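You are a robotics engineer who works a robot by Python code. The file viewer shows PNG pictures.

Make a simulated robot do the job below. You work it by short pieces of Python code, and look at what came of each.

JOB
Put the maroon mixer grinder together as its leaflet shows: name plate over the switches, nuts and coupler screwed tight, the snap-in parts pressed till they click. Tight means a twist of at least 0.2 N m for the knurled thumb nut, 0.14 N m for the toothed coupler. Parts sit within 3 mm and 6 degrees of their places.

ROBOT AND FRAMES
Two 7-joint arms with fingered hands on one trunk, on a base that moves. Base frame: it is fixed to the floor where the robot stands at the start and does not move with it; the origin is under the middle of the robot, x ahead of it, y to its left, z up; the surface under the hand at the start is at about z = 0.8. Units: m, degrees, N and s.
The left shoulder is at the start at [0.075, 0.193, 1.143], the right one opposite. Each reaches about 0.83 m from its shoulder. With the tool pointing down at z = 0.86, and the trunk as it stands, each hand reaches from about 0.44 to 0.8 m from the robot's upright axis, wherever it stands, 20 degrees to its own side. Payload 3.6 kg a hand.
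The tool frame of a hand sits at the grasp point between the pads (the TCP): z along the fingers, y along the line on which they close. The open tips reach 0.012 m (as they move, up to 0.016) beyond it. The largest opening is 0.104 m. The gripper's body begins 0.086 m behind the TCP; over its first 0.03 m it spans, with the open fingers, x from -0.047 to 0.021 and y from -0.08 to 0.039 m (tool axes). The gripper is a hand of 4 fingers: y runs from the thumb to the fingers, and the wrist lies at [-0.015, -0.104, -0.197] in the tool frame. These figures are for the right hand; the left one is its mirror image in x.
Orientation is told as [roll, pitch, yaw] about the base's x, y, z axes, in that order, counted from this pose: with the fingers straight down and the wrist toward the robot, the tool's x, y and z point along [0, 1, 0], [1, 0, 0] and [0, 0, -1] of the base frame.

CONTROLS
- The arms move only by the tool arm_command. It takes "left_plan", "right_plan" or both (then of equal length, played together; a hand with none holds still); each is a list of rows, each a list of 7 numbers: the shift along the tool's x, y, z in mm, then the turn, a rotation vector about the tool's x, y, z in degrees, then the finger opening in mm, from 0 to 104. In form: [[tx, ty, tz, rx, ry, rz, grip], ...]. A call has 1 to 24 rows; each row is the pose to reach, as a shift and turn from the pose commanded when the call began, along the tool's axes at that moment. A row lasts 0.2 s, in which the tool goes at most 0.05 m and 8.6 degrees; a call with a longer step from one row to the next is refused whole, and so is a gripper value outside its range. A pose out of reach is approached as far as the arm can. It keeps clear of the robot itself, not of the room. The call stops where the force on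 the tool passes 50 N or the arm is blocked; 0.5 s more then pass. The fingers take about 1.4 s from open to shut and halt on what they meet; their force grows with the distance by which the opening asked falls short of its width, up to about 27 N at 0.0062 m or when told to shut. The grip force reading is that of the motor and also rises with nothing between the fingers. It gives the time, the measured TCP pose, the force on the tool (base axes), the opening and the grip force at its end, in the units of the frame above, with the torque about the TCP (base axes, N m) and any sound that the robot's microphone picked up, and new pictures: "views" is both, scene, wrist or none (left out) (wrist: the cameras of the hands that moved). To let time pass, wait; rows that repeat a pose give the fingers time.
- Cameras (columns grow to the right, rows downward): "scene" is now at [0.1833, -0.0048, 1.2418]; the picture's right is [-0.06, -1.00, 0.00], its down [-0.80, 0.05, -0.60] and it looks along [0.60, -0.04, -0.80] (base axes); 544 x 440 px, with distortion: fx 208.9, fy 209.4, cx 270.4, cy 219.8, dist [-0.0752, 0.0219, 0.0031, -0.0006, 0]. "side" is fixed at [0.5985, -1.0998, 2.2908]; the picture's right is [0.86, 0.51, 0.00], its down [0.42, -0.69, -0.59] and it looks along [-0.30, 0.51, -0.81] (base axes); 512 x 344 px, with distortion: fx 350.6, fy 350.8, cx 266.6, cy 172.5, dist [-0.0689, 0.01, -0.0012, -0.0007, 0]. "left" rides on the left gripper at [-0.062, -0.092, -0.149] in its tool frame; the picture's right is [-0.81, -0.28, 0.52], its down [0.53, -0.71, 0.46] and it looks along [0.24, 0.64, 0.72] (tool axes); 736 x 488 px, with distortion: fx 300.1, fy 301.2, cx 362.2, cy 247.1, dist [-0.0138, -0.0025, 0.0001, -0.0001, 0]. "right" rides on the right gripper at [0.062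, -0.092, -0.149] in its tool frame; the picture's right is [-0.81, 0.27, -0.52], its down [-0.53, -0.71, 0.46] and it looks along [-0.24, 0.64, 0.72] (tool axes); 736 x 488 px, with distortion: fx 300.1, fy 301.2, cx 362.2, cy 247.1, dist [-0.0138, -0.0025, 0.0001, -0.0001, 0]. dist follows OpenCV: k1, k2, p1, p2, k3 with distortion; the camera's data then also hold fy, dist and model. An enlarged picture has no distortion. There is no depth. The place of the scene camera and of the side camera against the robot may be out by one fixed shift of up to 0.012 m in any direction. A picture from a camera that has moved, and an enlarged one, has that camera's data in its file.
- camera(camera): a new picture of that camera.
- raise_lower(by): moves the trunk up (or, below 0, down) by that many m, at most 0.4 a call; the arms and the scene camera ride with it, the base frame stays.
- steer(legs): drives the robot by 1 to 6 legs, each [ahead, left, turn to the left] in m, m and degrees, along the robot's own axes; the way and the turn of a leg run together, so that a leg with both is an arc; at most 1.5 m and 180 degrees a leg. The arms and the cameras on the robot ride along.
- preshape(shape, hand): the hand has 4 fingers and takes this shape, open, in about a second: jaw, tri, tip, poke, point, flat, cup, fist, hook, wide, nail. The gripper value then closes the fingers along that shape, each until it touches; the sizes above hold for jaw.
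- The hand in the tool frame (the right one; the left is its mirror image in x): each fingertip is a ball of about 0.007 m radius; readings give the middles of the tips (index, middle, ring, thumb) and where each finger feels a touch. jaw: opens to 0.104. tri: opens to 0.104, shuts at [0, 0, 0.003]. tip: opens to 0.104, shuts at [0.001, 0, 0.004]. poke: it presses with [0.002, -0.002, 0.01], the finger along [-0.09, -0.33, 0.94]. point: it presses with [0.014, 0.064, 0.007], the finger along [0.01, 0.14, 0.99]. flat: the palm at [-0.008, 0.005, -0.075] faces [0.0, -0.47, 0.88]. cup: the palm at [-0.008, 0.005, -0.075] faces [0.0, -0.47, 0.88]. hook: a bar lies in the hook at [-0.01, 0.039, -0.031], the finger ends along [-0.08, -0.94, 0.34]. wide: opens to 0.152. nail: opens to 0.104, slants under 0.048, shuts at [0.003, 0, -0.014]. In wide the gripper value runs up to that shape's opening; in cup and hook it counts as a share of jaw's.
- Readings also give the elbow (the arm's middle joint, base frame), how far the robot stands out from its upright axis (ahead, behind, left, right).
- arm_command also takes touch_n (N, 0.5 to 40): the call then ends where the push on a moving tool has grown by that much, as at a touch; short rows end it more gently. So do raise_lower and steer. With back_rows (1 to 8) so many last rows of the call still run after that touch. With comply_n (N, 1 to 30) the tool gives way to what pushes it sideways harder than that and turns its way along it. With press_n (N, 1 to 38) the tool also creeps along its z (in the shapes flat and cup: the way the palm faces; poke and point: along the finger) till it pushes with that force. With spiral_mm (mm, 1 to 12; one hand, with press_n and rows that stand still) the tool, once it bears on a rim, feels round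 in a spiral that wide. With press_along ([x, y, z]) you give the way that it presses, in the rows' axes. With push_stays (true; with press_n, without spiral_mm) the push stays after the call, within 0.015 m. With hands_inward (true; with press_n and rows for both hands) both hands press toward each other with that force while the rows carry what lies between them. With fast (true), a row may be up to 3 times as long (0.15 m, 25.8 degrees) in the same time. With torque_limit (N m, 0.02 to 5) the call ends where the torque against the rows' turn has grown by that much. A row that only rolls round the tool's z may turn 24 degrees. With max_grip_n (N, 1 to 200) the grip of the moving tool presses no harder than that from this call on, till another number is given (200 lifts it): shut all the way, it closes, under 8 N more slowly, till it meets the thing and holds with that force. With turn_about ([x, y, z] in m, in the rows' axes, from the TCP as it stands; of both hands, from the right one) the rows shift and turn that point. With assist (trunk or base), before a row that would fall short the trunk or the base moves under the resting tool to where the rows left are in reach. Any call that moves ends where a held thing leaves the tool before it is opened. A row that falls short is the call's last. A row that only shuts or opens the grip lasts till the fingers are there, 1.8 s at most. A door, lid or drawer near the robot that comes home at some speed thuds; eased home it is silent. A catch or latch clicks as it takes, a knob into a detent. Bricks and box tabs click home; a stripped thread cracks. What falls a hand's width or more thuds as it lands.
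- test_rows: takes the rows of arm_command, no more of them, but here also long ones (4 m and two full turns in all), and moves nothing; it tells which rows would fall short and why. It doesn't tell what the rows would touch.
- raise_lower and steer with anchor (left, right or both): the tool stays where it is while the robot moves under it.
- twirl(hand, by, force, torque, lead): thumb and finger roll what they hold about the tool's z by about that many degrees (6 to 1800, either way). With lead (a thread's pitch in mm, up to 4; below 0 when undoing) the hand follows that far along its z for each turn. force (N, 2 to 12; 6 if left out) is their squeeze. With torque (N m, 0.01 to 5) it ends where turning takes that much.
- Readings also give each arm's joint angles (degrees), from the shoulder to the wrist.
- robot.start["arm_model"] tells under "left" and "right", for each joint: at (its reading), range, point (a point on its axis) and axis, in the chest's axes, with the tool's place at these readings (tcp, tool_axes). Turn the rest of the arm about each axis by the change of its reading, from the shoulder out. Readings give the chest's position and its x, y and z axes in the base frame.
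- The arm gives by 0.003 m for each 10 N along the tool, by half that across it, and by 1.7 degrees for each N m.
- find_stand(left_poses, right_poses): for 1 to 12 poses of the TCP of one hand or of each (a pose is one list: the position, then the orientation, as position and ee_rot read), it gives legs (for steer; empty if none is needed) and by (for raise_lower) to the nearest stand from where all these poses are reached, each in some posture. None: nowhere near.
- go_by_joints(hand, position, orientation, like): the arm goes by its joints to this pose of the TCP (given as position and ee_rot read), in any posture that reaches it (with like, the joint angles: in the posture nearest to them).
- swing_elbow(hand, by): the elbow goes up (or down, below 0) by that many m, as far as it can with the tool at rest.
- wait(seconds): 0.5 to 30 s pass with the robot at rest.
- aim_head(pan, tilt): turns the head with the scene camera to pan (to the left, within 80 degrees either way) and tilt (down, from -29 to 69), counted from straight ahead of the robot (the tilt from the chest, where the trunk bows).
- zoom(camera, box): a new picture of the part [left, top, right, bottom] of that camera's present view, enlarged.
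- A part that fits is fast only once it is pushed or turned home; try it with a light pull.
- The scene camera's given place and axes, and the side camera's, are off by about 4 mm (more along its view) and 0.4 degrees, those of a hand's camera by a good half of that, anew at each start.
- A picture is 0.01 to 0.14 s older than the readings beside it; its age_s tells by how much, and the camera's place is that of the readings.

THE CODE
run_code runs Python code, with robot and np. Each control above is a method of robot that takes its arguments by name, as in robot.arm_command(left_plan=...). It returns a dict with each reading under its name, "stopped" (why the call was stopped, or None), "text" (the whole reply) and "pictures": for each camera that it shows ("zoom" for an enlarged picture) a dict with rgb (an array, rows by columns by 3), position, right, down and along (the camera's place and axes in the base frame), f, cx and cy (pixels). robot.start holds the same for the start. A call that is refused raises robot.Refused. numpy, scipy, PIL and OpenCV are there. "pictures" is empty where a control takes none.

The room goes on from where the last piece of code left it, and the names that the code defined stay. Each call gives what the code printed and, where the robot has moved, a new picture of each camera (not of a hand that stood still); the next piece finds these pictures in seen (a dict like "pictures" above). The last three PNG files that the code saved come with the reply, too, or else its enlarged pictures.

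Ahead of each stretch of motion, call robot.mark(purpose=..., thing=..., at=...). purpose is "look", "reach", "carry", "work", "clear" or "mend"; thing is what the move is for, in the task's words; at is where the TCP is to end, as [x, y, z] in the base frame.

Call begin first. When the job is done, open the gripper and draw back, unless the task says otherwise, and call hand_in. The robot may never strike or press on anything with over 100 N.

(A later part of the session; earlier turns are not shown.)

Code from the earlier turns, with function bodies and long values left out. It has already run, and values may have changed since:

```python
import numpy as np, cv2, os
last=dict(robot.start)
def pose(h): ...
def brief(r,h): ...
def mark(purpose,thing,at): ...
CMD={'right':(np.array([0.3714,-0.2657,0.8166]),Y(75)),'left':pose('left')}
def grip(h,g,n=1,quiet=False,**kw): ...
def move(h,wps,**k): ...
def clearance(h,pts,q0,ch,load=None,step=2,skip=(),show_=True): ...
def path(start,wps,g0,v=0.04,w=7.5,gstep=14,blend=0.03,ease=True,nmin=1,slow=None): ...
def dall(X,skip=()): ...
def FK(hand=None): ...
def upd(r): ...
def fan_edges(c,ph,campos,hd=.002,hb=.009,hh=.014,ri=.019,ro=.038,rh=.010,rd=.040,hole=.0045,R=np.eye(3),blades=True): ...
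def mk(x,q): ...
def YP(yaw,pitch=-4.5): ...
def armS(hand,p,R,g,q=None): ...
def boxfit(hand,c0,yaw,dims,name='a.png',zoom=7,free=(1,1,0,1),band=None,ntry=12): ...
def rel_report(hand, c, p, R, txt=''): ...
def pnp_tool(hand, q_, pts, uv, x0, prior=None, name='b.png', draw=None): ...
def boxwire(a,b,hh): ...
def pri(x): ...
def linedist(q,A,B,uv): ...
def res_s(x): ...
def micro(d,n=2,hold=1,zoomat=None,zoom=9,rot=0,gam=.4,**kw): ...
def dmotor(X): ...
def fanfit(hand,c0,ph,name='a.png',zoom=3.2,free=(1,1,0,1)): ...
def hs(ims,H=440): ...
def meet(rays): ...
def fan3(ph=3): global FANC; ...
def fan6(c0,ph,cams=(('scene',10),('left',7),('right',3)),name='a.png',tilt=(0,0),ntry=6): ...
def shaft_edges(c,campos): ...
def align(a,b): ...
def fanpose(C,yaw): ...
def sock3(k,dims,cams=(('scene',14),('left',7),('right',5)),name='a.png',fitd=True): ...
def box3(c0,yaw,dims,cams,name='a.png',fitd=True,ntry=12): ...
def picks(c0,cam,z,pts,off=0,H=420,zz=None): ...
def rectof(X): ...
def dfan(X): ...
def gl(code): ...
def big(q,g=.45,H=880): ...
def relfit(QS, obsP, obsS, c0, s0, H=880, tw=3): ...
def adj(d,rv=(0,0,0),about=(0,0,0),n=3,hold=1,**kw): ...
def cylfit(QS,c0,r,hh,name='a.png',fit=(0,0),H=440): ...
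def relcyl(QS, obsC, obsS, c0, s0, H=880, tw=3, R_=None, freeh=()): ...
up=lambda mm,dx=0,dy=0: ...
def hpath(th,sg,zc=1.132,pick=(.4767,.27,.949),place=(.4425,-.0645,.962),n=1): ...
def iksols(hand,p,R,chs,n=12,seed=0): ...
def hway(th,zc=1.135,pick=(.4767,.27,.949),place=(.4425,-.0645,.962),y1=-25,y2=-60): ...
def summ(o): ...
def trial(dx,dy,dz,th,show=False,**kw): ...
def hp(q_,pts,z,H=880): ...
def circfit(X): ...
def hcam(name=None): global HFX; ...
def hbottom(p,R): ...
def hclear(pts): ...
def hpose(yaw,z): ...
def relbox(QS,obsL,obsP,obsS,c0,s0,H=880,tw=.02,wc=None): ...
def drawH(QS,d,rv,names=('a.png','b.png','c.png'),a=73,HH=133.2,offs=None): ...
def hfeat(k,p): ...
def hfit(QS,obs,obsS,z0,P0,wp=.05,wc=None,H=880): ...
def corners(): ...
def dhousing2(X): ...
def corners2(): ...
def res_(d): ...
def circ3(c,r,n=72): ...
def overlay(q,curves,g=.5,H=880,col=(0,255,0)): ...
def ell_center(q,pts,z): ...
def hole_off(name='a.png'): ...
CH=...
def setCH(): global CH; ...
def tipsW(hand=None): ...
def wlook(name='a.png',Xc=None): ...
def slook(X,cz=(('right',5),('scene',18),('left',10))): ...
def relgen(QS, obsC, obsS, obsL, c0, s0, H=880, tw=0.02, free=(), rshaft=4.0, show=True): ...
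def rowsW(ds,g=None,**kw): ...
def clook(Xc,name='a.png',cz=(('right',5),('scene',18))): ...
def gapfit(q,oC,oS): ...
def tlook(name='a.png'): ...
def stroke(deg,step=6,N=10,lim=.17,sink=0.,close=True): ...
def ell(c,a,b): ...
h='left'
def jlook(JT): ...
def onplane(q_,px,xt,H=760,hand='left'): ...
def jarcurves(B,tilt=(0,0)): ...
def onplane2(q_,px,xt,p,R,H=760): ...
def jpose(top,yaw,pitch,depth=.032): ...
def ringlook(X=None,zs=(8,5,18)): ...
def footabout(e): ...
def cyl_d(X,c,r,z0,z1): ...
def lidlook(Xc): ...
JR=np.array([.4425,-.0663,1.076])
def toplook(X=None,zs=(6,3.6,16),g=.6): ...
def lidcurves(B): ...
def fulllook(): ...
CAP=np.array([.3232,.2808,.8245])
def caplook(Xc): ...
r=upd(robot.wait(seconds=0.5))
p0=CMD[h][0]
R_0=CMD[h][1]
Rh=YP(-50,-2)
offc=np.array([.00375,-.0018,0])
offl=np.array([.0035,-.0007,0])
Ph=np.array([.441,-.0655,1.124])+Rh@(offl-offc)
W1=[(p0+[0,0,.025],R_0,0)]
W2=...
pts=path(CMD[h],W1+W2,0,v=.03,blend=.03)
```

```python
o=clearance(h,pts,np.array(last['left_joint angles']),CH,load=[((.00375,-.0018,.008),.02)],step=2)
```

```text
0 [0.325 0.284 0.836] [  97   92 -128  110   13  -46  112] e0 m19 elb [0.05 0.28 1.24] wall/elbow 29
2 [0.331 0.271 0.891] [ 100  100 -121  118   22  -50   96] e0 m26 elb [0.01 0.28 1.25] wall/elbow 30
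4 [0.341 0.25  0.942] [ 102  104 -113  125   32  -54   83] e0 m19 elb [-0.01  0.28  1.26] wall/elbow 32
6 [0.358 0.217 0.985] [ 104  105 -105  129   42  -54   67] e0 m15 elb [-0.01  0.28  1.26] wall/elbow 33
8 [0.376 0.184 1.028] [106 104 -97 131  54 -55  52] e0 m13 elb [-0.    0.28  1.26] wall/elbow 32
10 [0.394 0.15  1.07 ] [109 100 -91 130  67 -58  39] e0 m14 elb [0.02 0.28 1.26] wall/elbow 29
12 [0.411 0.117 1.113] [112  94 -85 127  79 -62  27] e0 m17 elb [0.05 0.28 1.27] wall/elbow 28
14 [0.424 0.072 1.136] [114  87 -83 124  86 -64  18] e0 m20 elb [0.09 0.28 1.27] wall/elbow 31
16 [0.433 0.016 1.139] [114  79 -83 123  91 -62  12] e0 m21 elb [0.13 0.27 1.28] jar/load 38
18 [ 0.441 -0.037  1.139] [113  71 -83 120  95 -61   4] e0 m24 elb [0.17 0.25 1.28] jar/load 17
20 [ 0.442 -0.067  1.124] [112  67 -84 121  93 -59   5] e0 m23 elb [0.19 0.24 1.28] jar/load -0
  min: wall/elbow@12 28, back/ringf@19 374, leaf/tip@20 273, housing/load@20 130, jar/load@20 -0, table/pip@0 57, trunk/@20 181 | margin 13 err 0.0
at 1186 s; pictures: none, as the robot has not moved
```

```python
mark('carry','maroon cap',Ph)
r=move(h,W1,v=.012,max_grip_n=8)
print(r['left_fingertips'], r.get('left_touch'))
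p,R=pose(h); Q=caplook(np.array(CAP)+[0,0,.025])
```

```text
t=1186.8 stop=None pos=[0.3253, 0.2834, 0.8475] rot=[0.1, -1.8, 45.2] F=[0.9, -0.3, -0.2] T=[0.01, -0.03, 0.0] w=0.0279 g=8.1
   q=[96.3, 93.6, -126.2, 111.2, 15.1, -46.6, 109.6] elbow=[0.0454, 0.2769, 1.247]
   > left_touch: [[-0.0066, 0.013, 0.0035], [0.0071, 0.0154, 0.0042], -, [0.0016, -0.0176, 0.0033]]
   > left joints allow a turn about the tool's z of: [40.0, -110.0]
   meas-cmd [ 0.6 -0.2  2.1]
[[-0.0089, 0.0172, 0.0038], [0.0094, 0.0195, 0.004], [0.0259, -0.0044, -0.0649], [-0.0004, -0.0242, 0.0026]] [[-0.0066, 0.013, 0.0035], [0.0071, 0.0154, 0.0042], None, [0.0016, -0.0176, 0.0033]]
[[0.3438 0.2894 0.8442]
 [0.3324 0.3039 0.8441]
 [0.3086 0.266  0.8441]]
at 1187 s; pictures: scene, left, side, a.png, b.png, c.png
```

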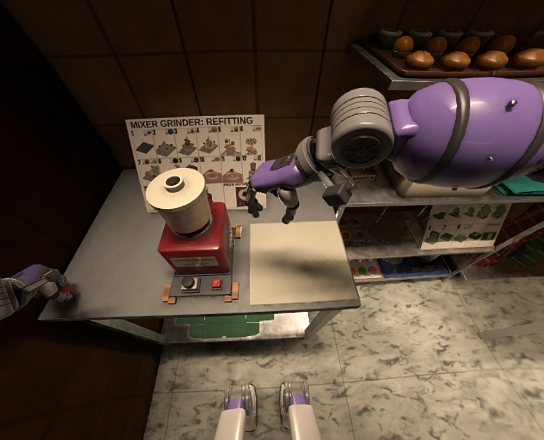

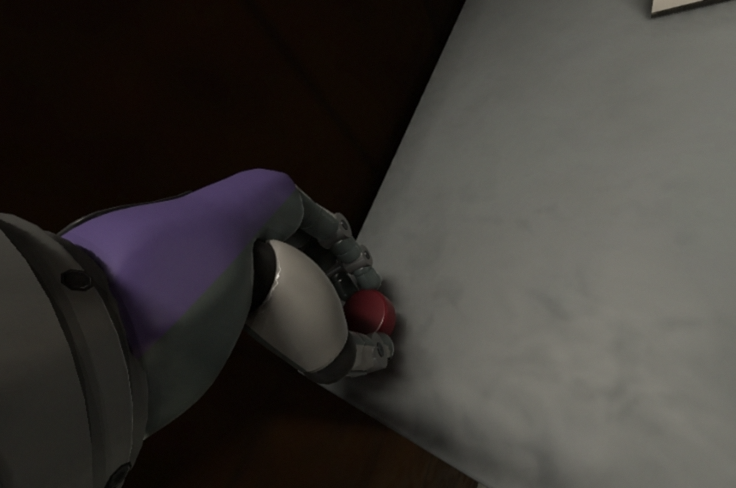

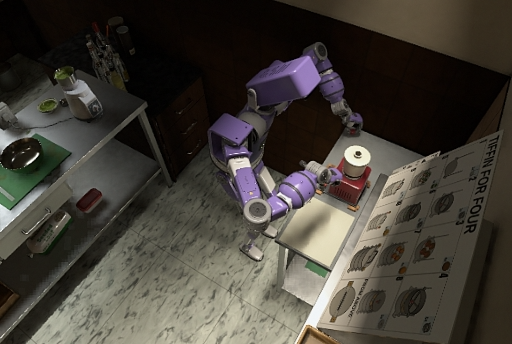

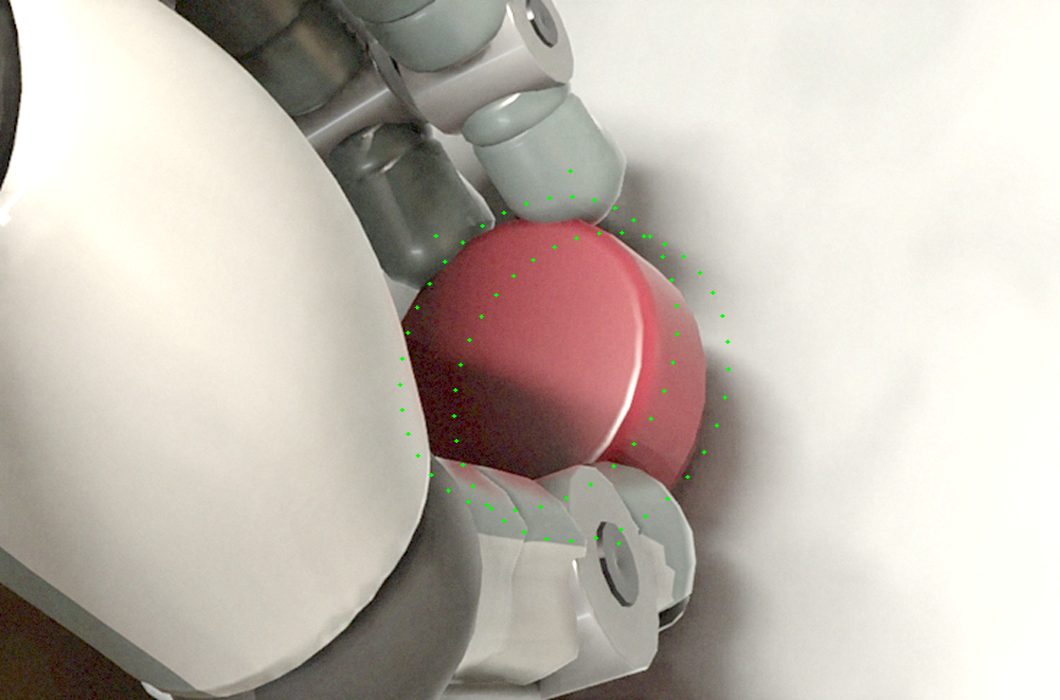

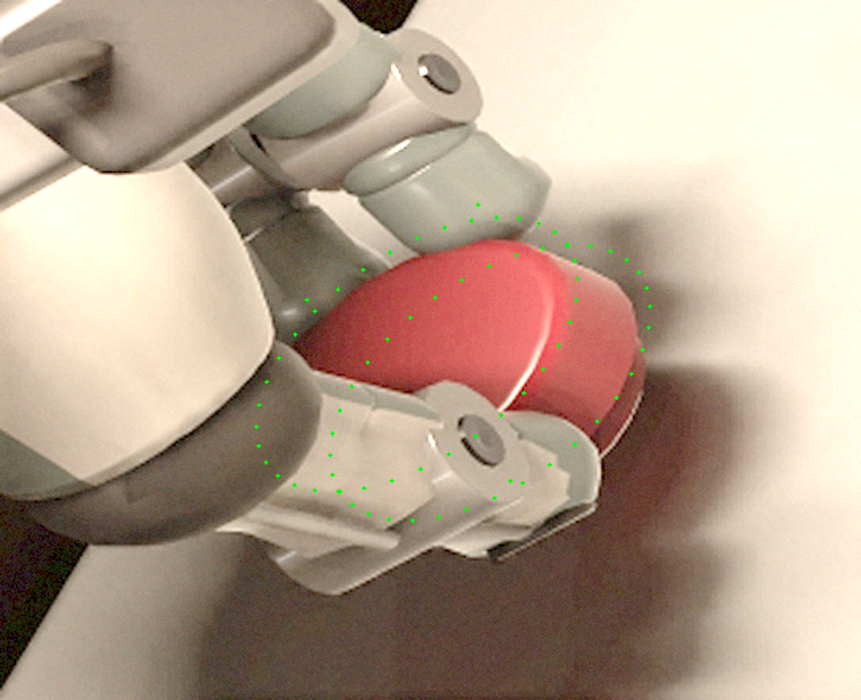

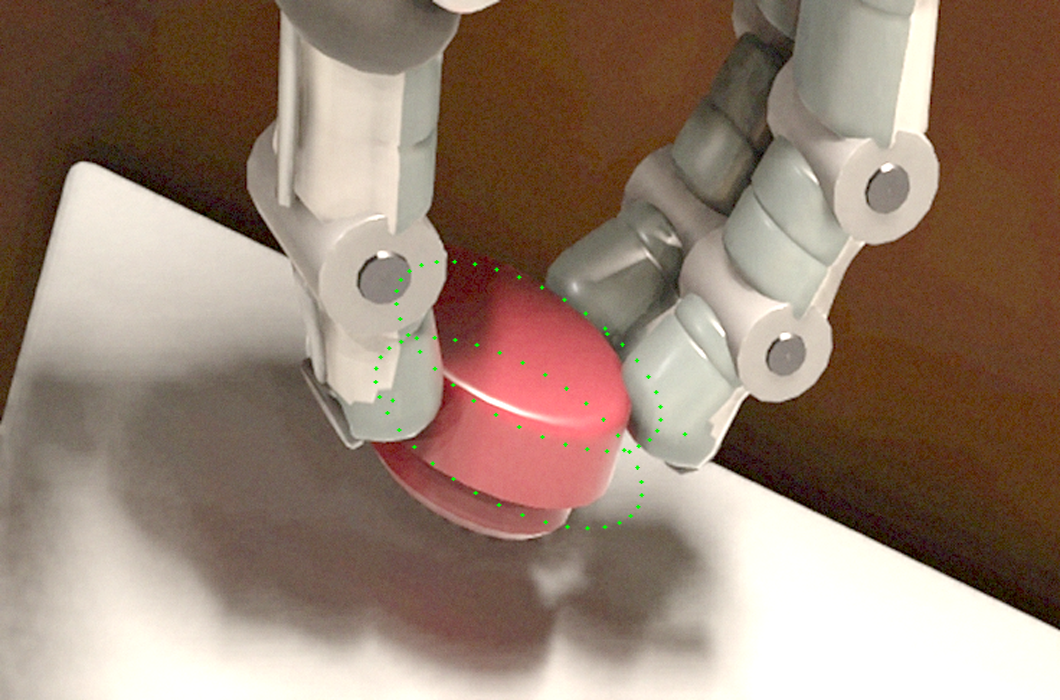

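```python
r=move(h,W2,v=.028,blend=.03,ease=2,slow=[1,1,1,.5],max_grip_n=8)
print(r['left_fingertips'], r.get('left_touch'), FK())
Q=toplook(JR+[0,0,.03],zs=(10,6,24))
```

```text
t=1191.9 stop=None pos=[0.4405, -0.0673, 1.1264] rot=[-0.1, -1.9, -49.9] F=[-0.2, -0.4, -0.1] T=[0.01, -0.02, 0.02] w=0.0268 g=7.8
   q=[107.9, 66.8, -79.8, 120.8, 92.5, -60.2, 5.1] elbow=[0.1911, 0.2404, 1.2715]
   > left_touch: [[-0.0064, 0.0129, 0.0044], [0.0063, 0.0147, 0.0046], -, [0.001, -0.0185, 0.0031]]
   > left joints allow a turn about the tool's z of: [180.0, -180.0]
   meas-cmd [-1.  -0.8  2.4]
[[-0.0089, 0.0172, 0.0038], [0.0094, 0.0195, 0.004], [0.0259, -0.0044, -0.0649], [0.0003, -0.0236, 0.003]] [[-0.0064, 0.0129, 0.0044], [0.0063, 0.0147, 0.0046], None, [0.001, -0.0185, 0.0031]] [ 0.4404 -0.0666  1.1219]
at 1192 s; pictures: scene, left, side, a.png, b.png, c.png
```

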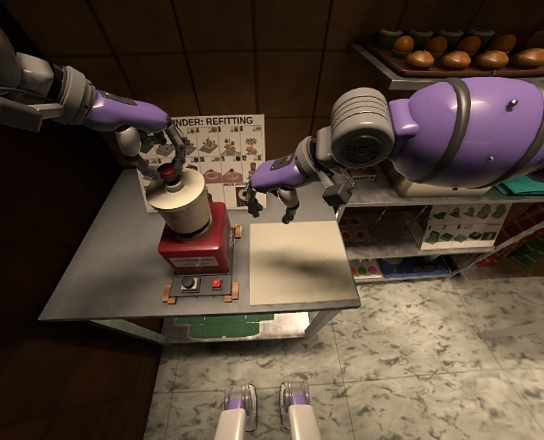

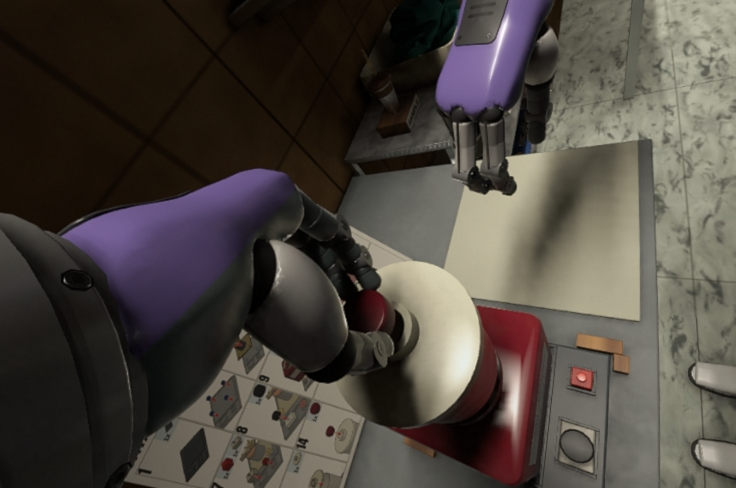

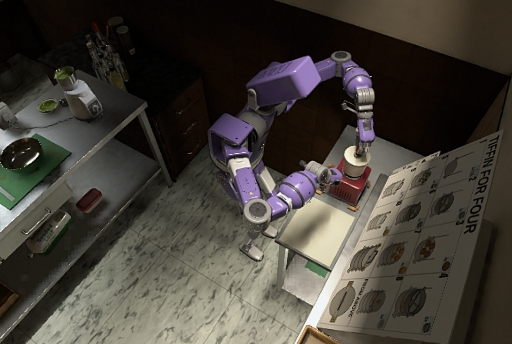

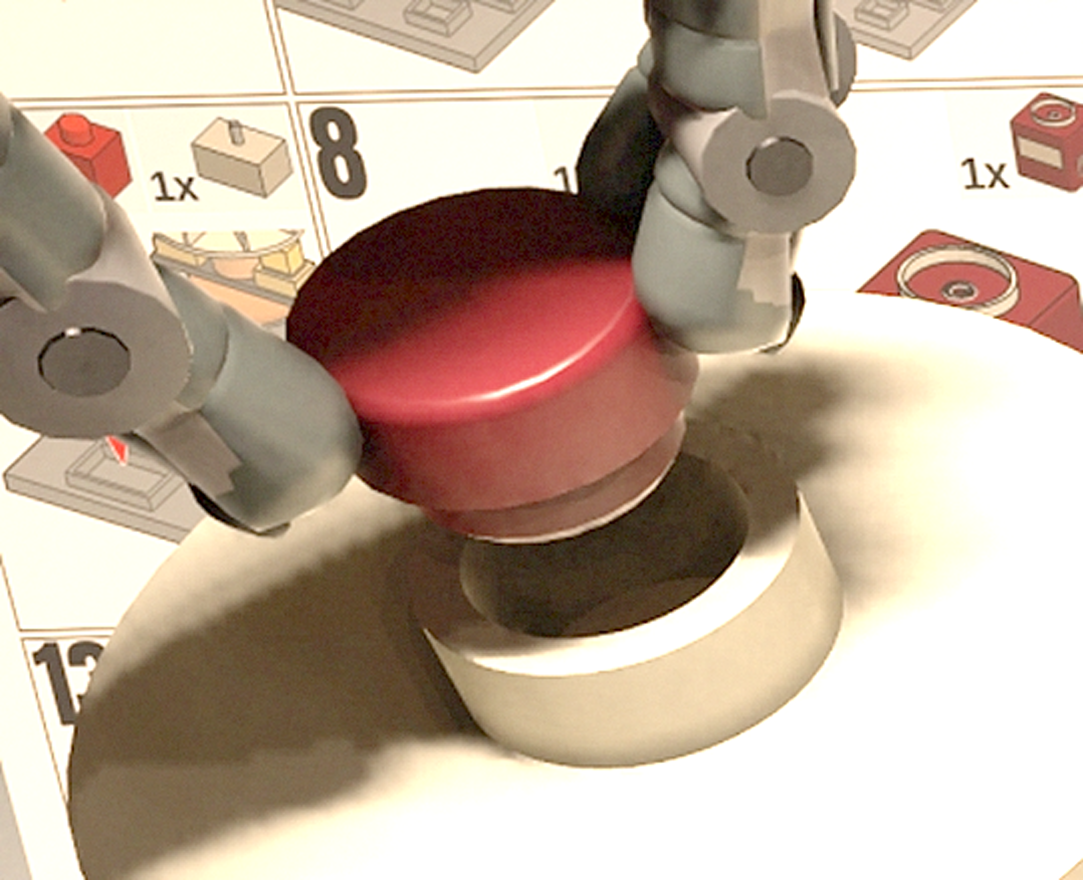

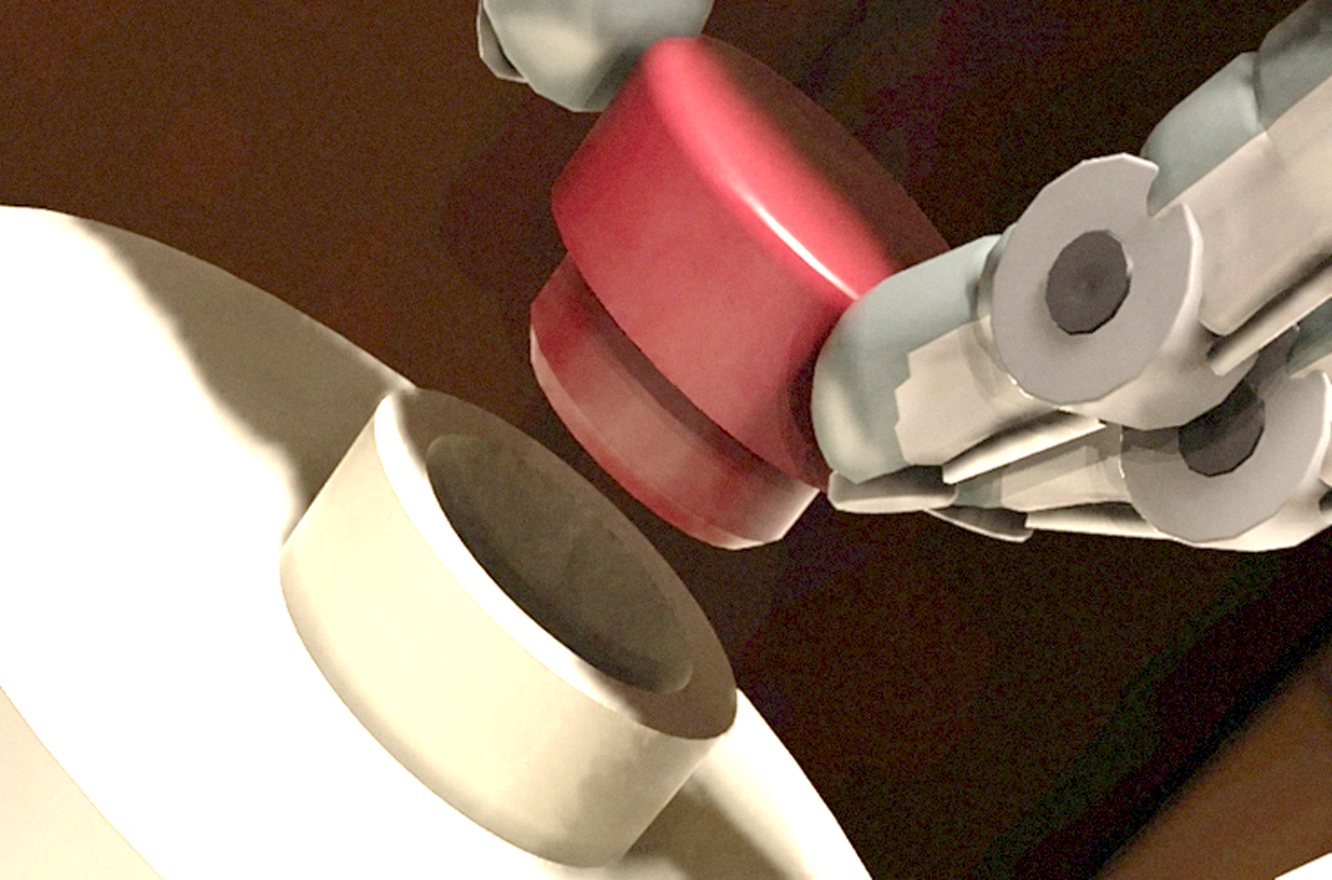

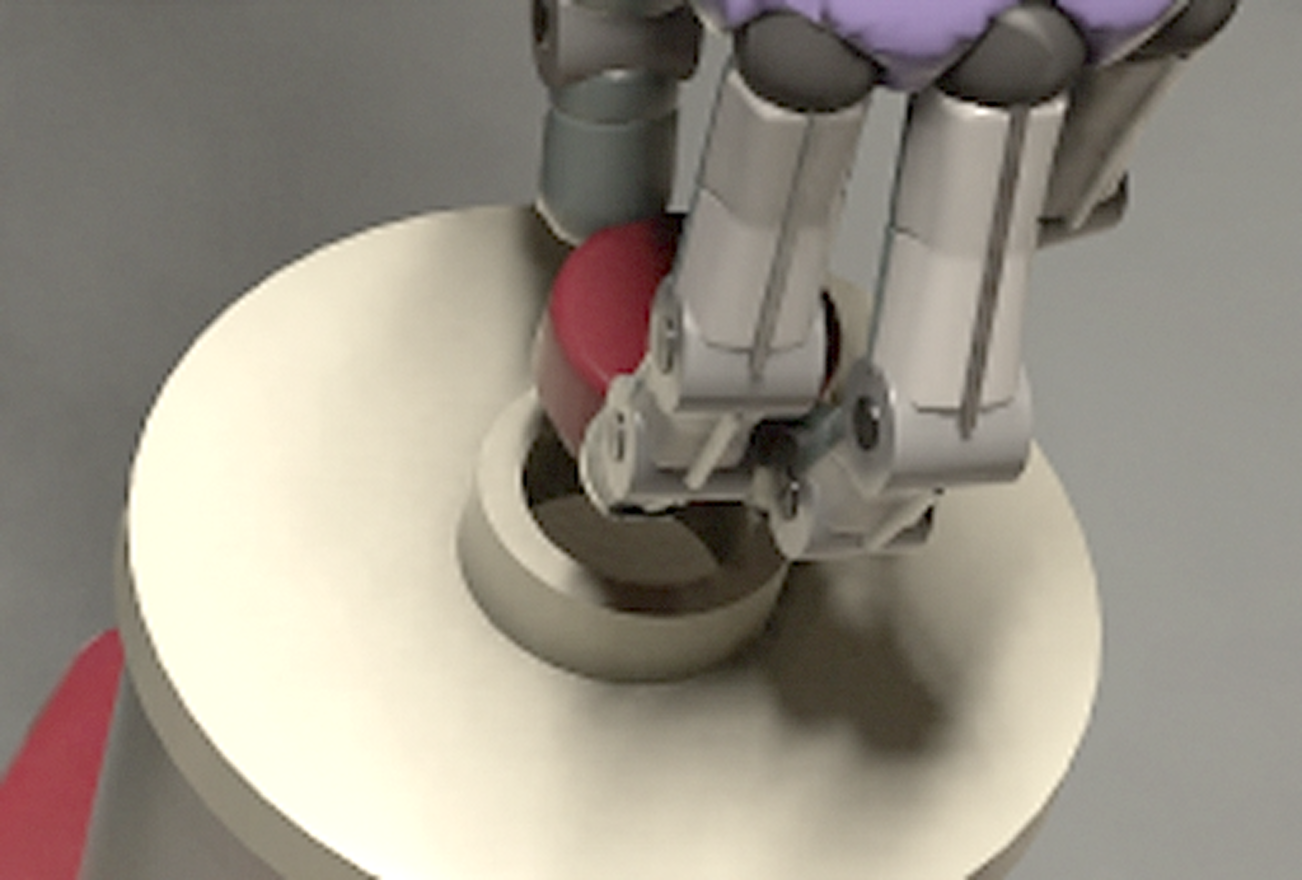

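```python
HUB=JR+[0,0,.019]
obsC=[[('zt','rt',[(300,288),(340,247),(400,212),(460,192),(520,187),(570,194)]),('zh',17.,[(380,491),(420,506),(480,511),(540,502),(600,480),(650,449),(685,410)]),(0,'rp',[(460,535),(510,543),(560,539),(610,523),(650,494),(678,458)])],
      [('zt','rt',[(710,38),(760,65),(820,110),(880,170),(930,228)]),('zh',17.,[(556,228),(580,272),(620,330),(680,395),(740,443),(800,480)]),(0,'rp',[(540,385),(570,432),(620,485),(670,524),(725,548)])]]
obsS=[[((0,0,0),'ro',[(440,645),(480,666),(540,675),(600,672),(660,655),(720,627),(770,585),(797,540)]),((0,0,0),'rb',[(462,570),(480,612),(530,634),(590,636),(650,620),(710,587),(742,545),(748,515),(730,477),(700,458)]),((0,0,'zb'),'ro',[(500,745),(560,765),(620,767),(700,752),(780,710),(830,660)])],
      [((0,0,0),'ro',[(375,425),(390,485),(430,550),(490,620),(560,680),(630,722),(690,739),(725,733),(737,705),(715,635),(660,558),(600,495),(520,435),(450,398),(410,389)]),((0,0,0),'rb',[(427,460),(445,515),(490,575),(550,635),(610,677),(660,692),(690,675),(670,605),(620,540),(550,475),(490,443),(450,434)]),((0,0,'zb'),'ro',[(282,570),(300,630),(350,703),(420,775),(500,835),(570,864)])]]
fr=dict(zt=19.5,rt=16.6,zh=8.5,rp=12.6,ro=18.9,rb=13.9,zb=-13.)
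e,t=relgen(Q[:2],obsC,obsS,None,HUB+[0,0,.011],HUB,free=fr)
```

```text
part - seat (mm) [-0.28  1.19 11.  ] tilt [ 1.4 -0.9] cam off [ 1.8  0.6 -0.8 -0.1] {'zt': 20.0, 'rt': 16.23, 'zh': 8.89, 'rp': 12.09, 'ro': 19.17, 'rb': 13.89, 'zb': -12.68} rms 0.13
at 1192 s; pictures: none, as the robot has not moved
```

```python
r=adj((.3,-1.1,-7.),rv=(-1.2,.8,0),about=(.0037,-.0018,.017),n=3,hold=1)
Q=toplook(JR+[0,0,.028],zs=(10,6,24))
```

```text
t 1192.7 stop  moved [ 0.6 -0.7 -7.1] fk [ 0.441  -0.0673  1.1149] rot [-1.1, -2.4, -50.2] F [-0.2, 0.1, -0.3] w 0.0269 7.7
at 1193 s; pictures: scene, left, side, a.png, b.png, c.png
```

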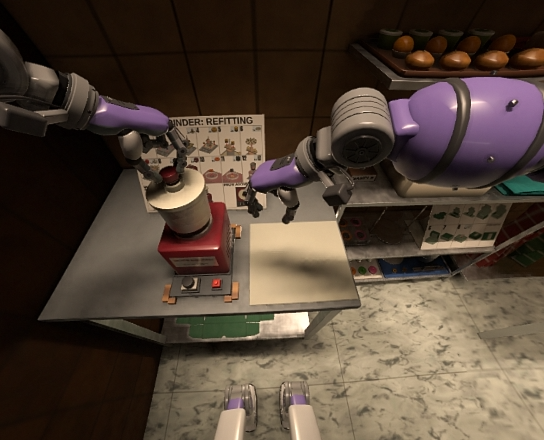

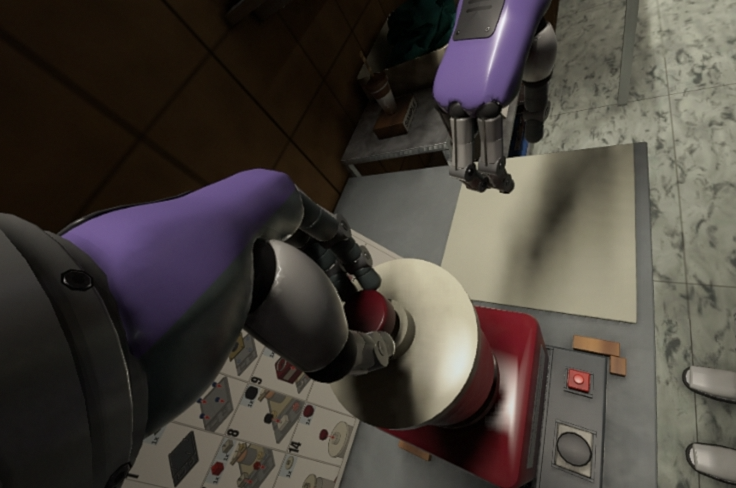

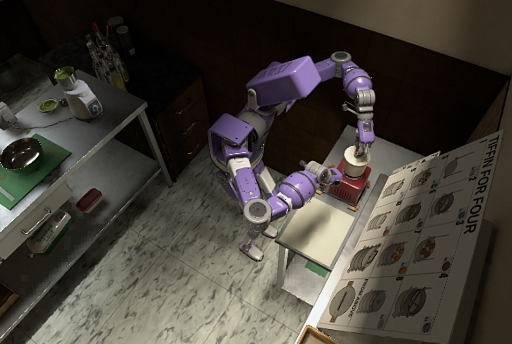

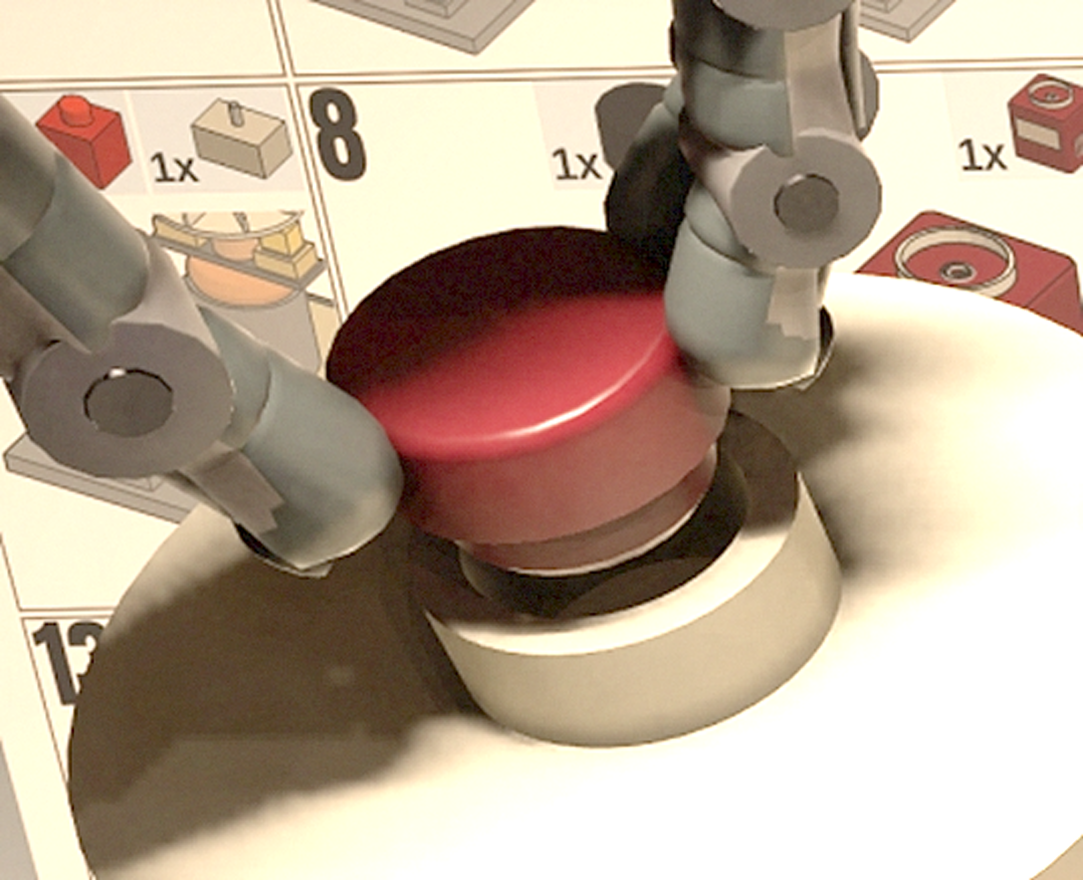

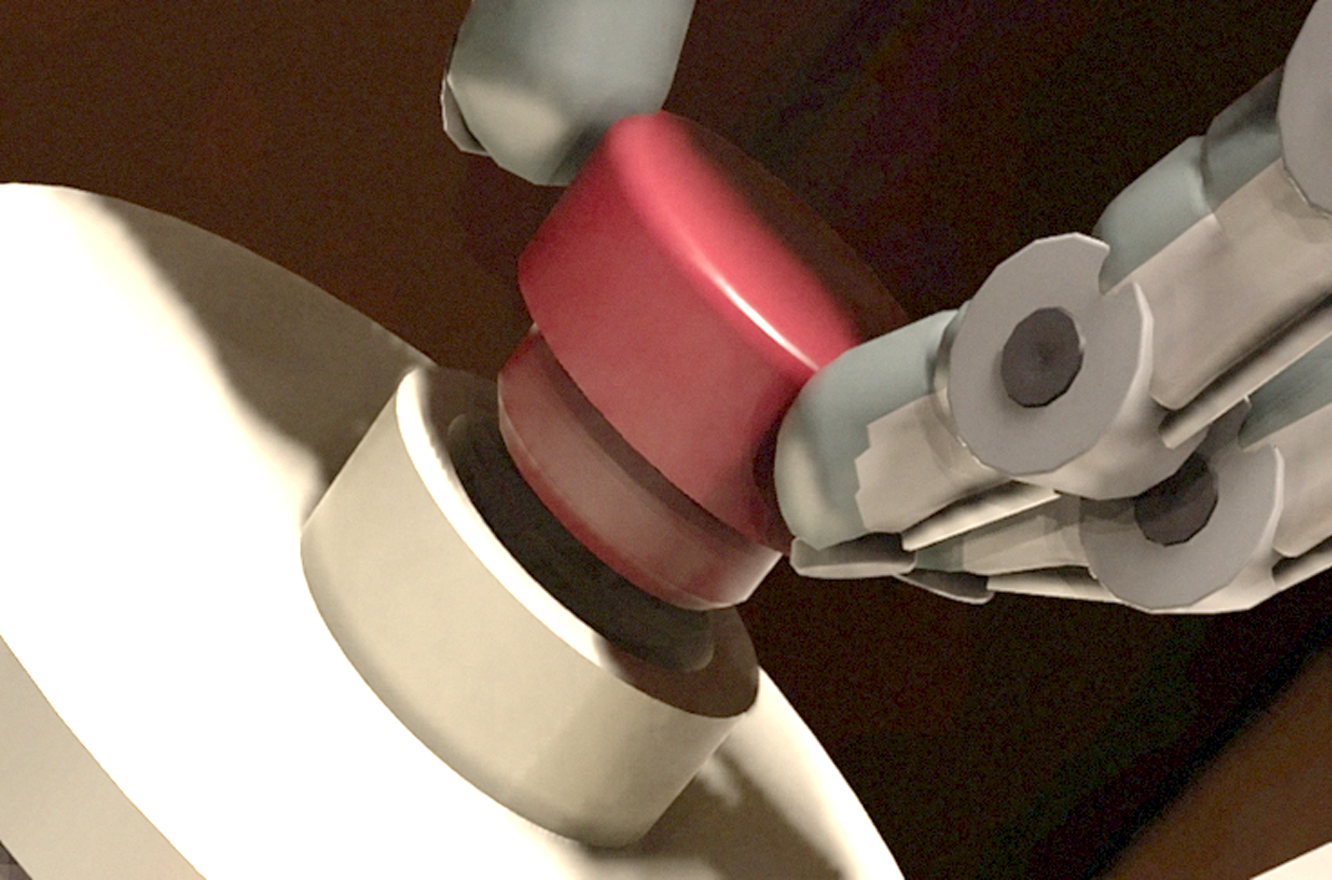

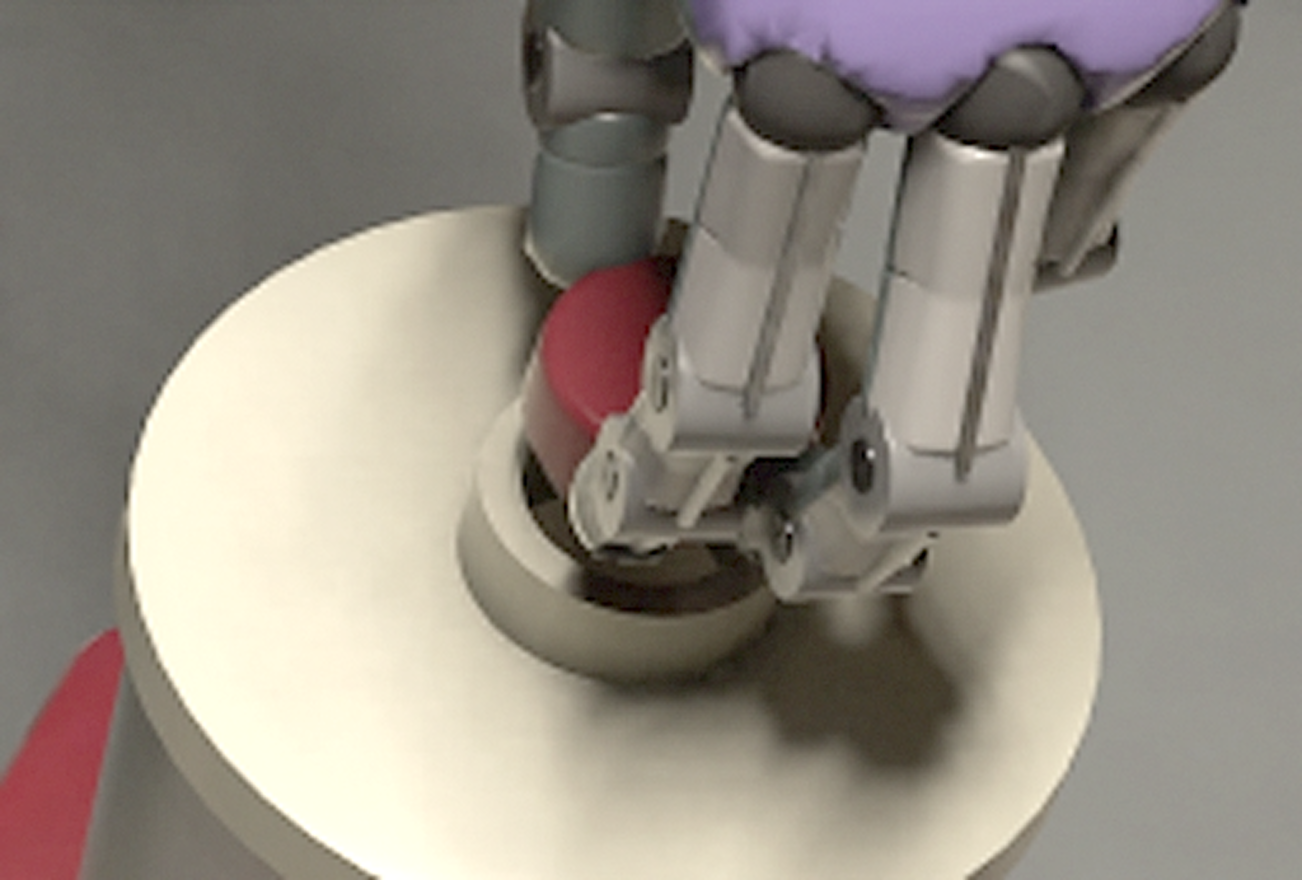

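```python
mark('work','maroon cap',pose(h)[0]-[0,0,.013])
r=rowsW([(0,-.15,-3),(0,-.3,-6),(0,-.3,-9),(0,-.3,-11.5),(0,-.3,-13.5),(0,-.3,-15)],touch_n=4)
print(r['left_fingertips'])
Q=toplook(JR+[0,0,.024],zs=(10,6,24))
```

```text
*** HEARD snap at 1194.5
t 1194.5 stop stopped in row 6 (left hand): the force on the tool changed  moved [ -0.2  -0.7 -11.6] fk [ 0.4409 -0.068   1.1032] F [-0.7, 0.1, -0.4] w 0.0259 8.1 [[-0.0061, 0.0122, 0.0042], [0.0079, 0.0152, 0.0041], None, [0.0008, -0.0184, 0.0021]]
[[-0.0089, 0.0172, 0.0038], [0.0106, 0.0201, 0.0036], [0.0259, -0.0044, -0.0649], [-0.0004, -0.0225, 0.0024]]
at 1194 s; pictures: scene, left, side, a.png, b.png, c.png
```

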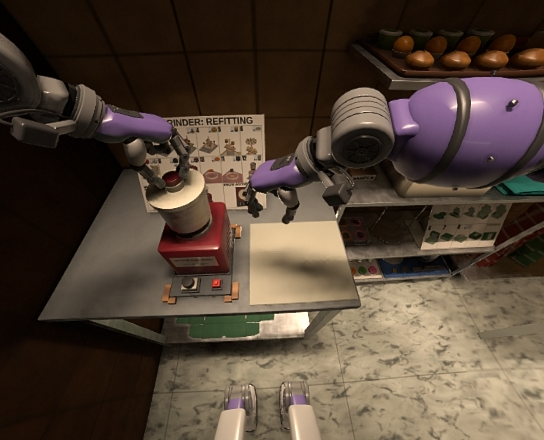

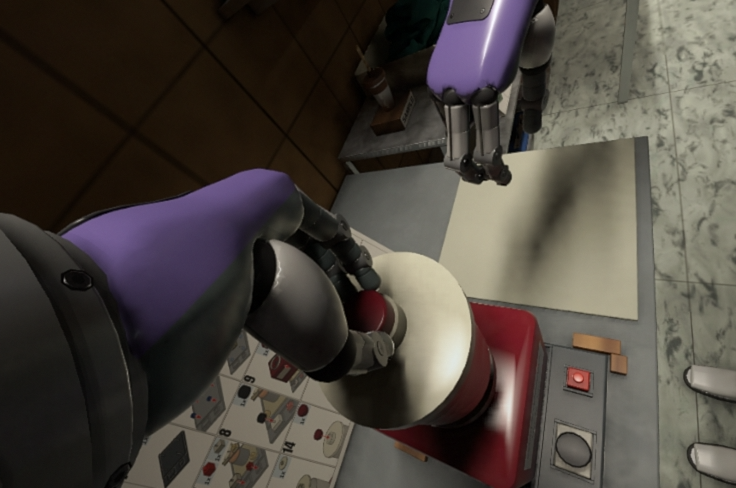

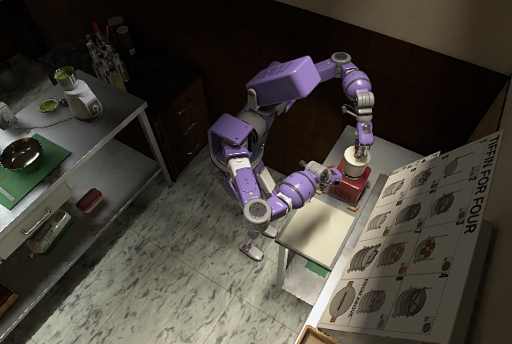

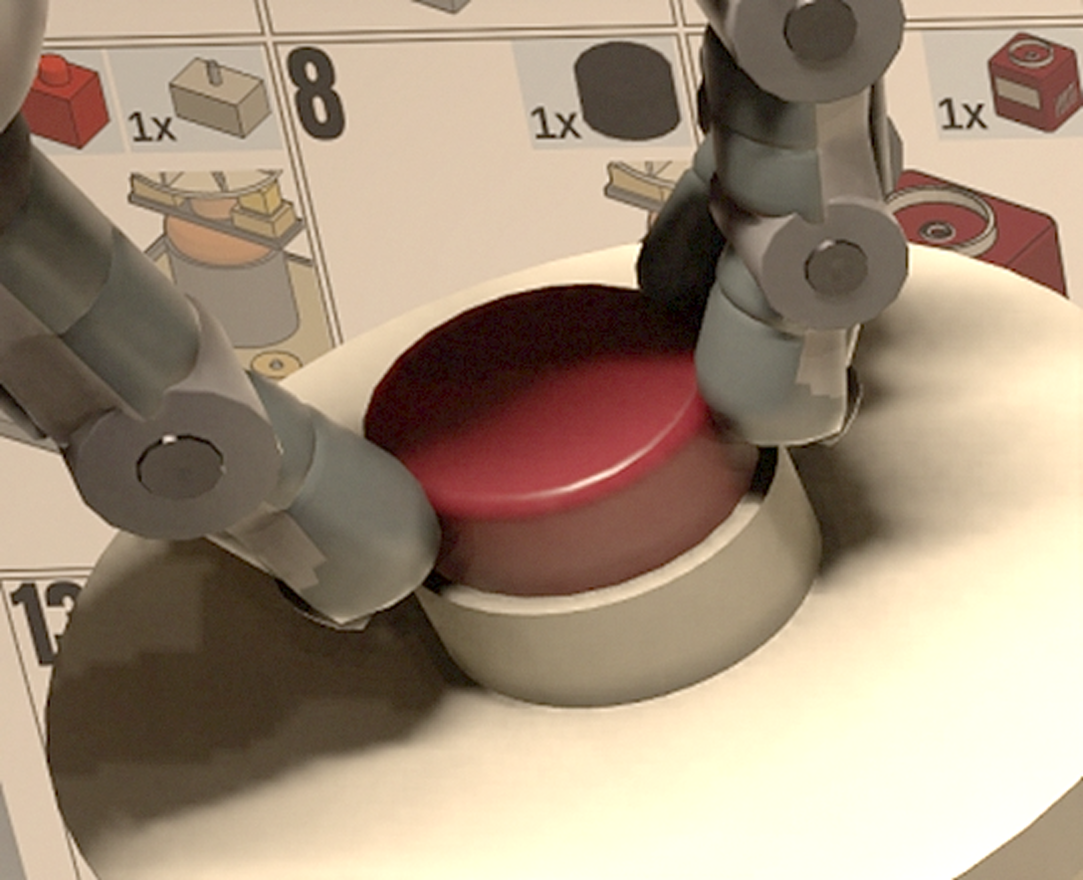

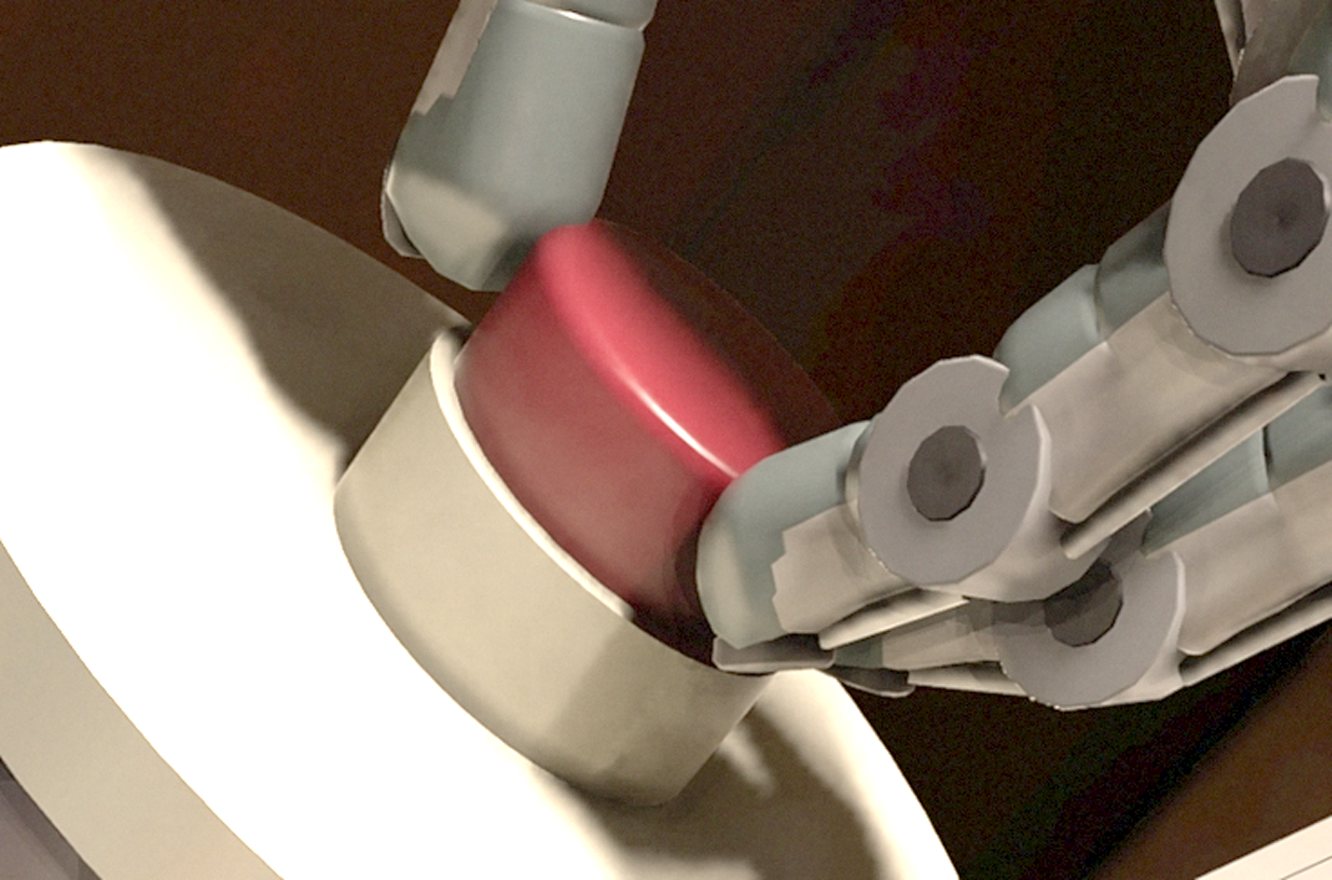

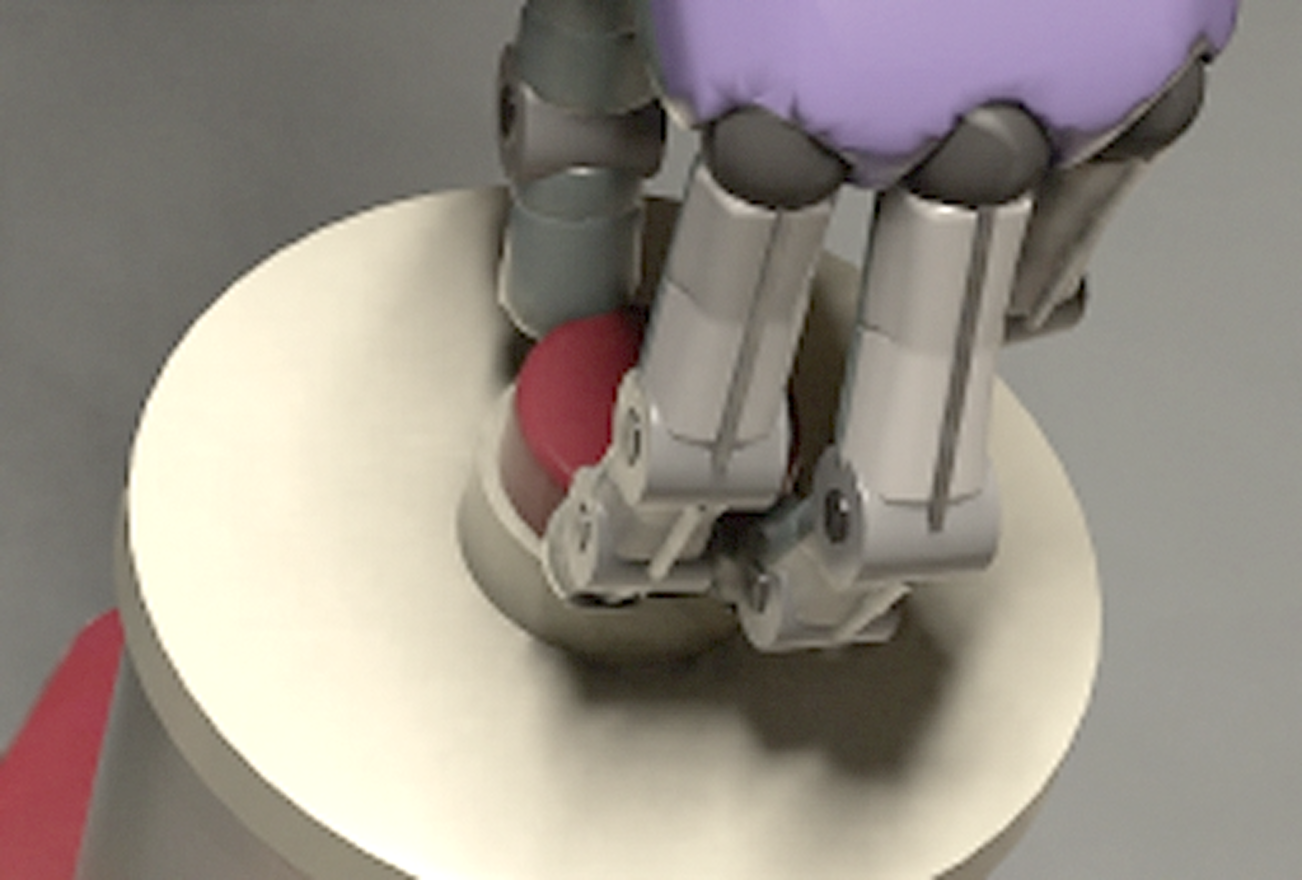

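```python
r=rowsW([(0,0,1.5),(0,0,3),(0,0,3),(0,0,3)])
print(r.get('left_mean force'))
Q=toplook(JR+[0,0,.024],zs=(10,6,24))
```

```text
t 1195.4 stop  moved [0.5 0.2 1.7] fk [ 0.4413 -0.0679  1.1049] F [0.5, 0.8, -2.5] w 0.0256 8.1 [[-0.0064, 0.0135, 0.0045], [0.0078, 0.0159, 0.004], None, [0.0025, -0.0178, 0.0033]]
[0.06, 0.13, -3.49]
at 1195 s; pictures: scene, side, a.png, b.png, c.png
```

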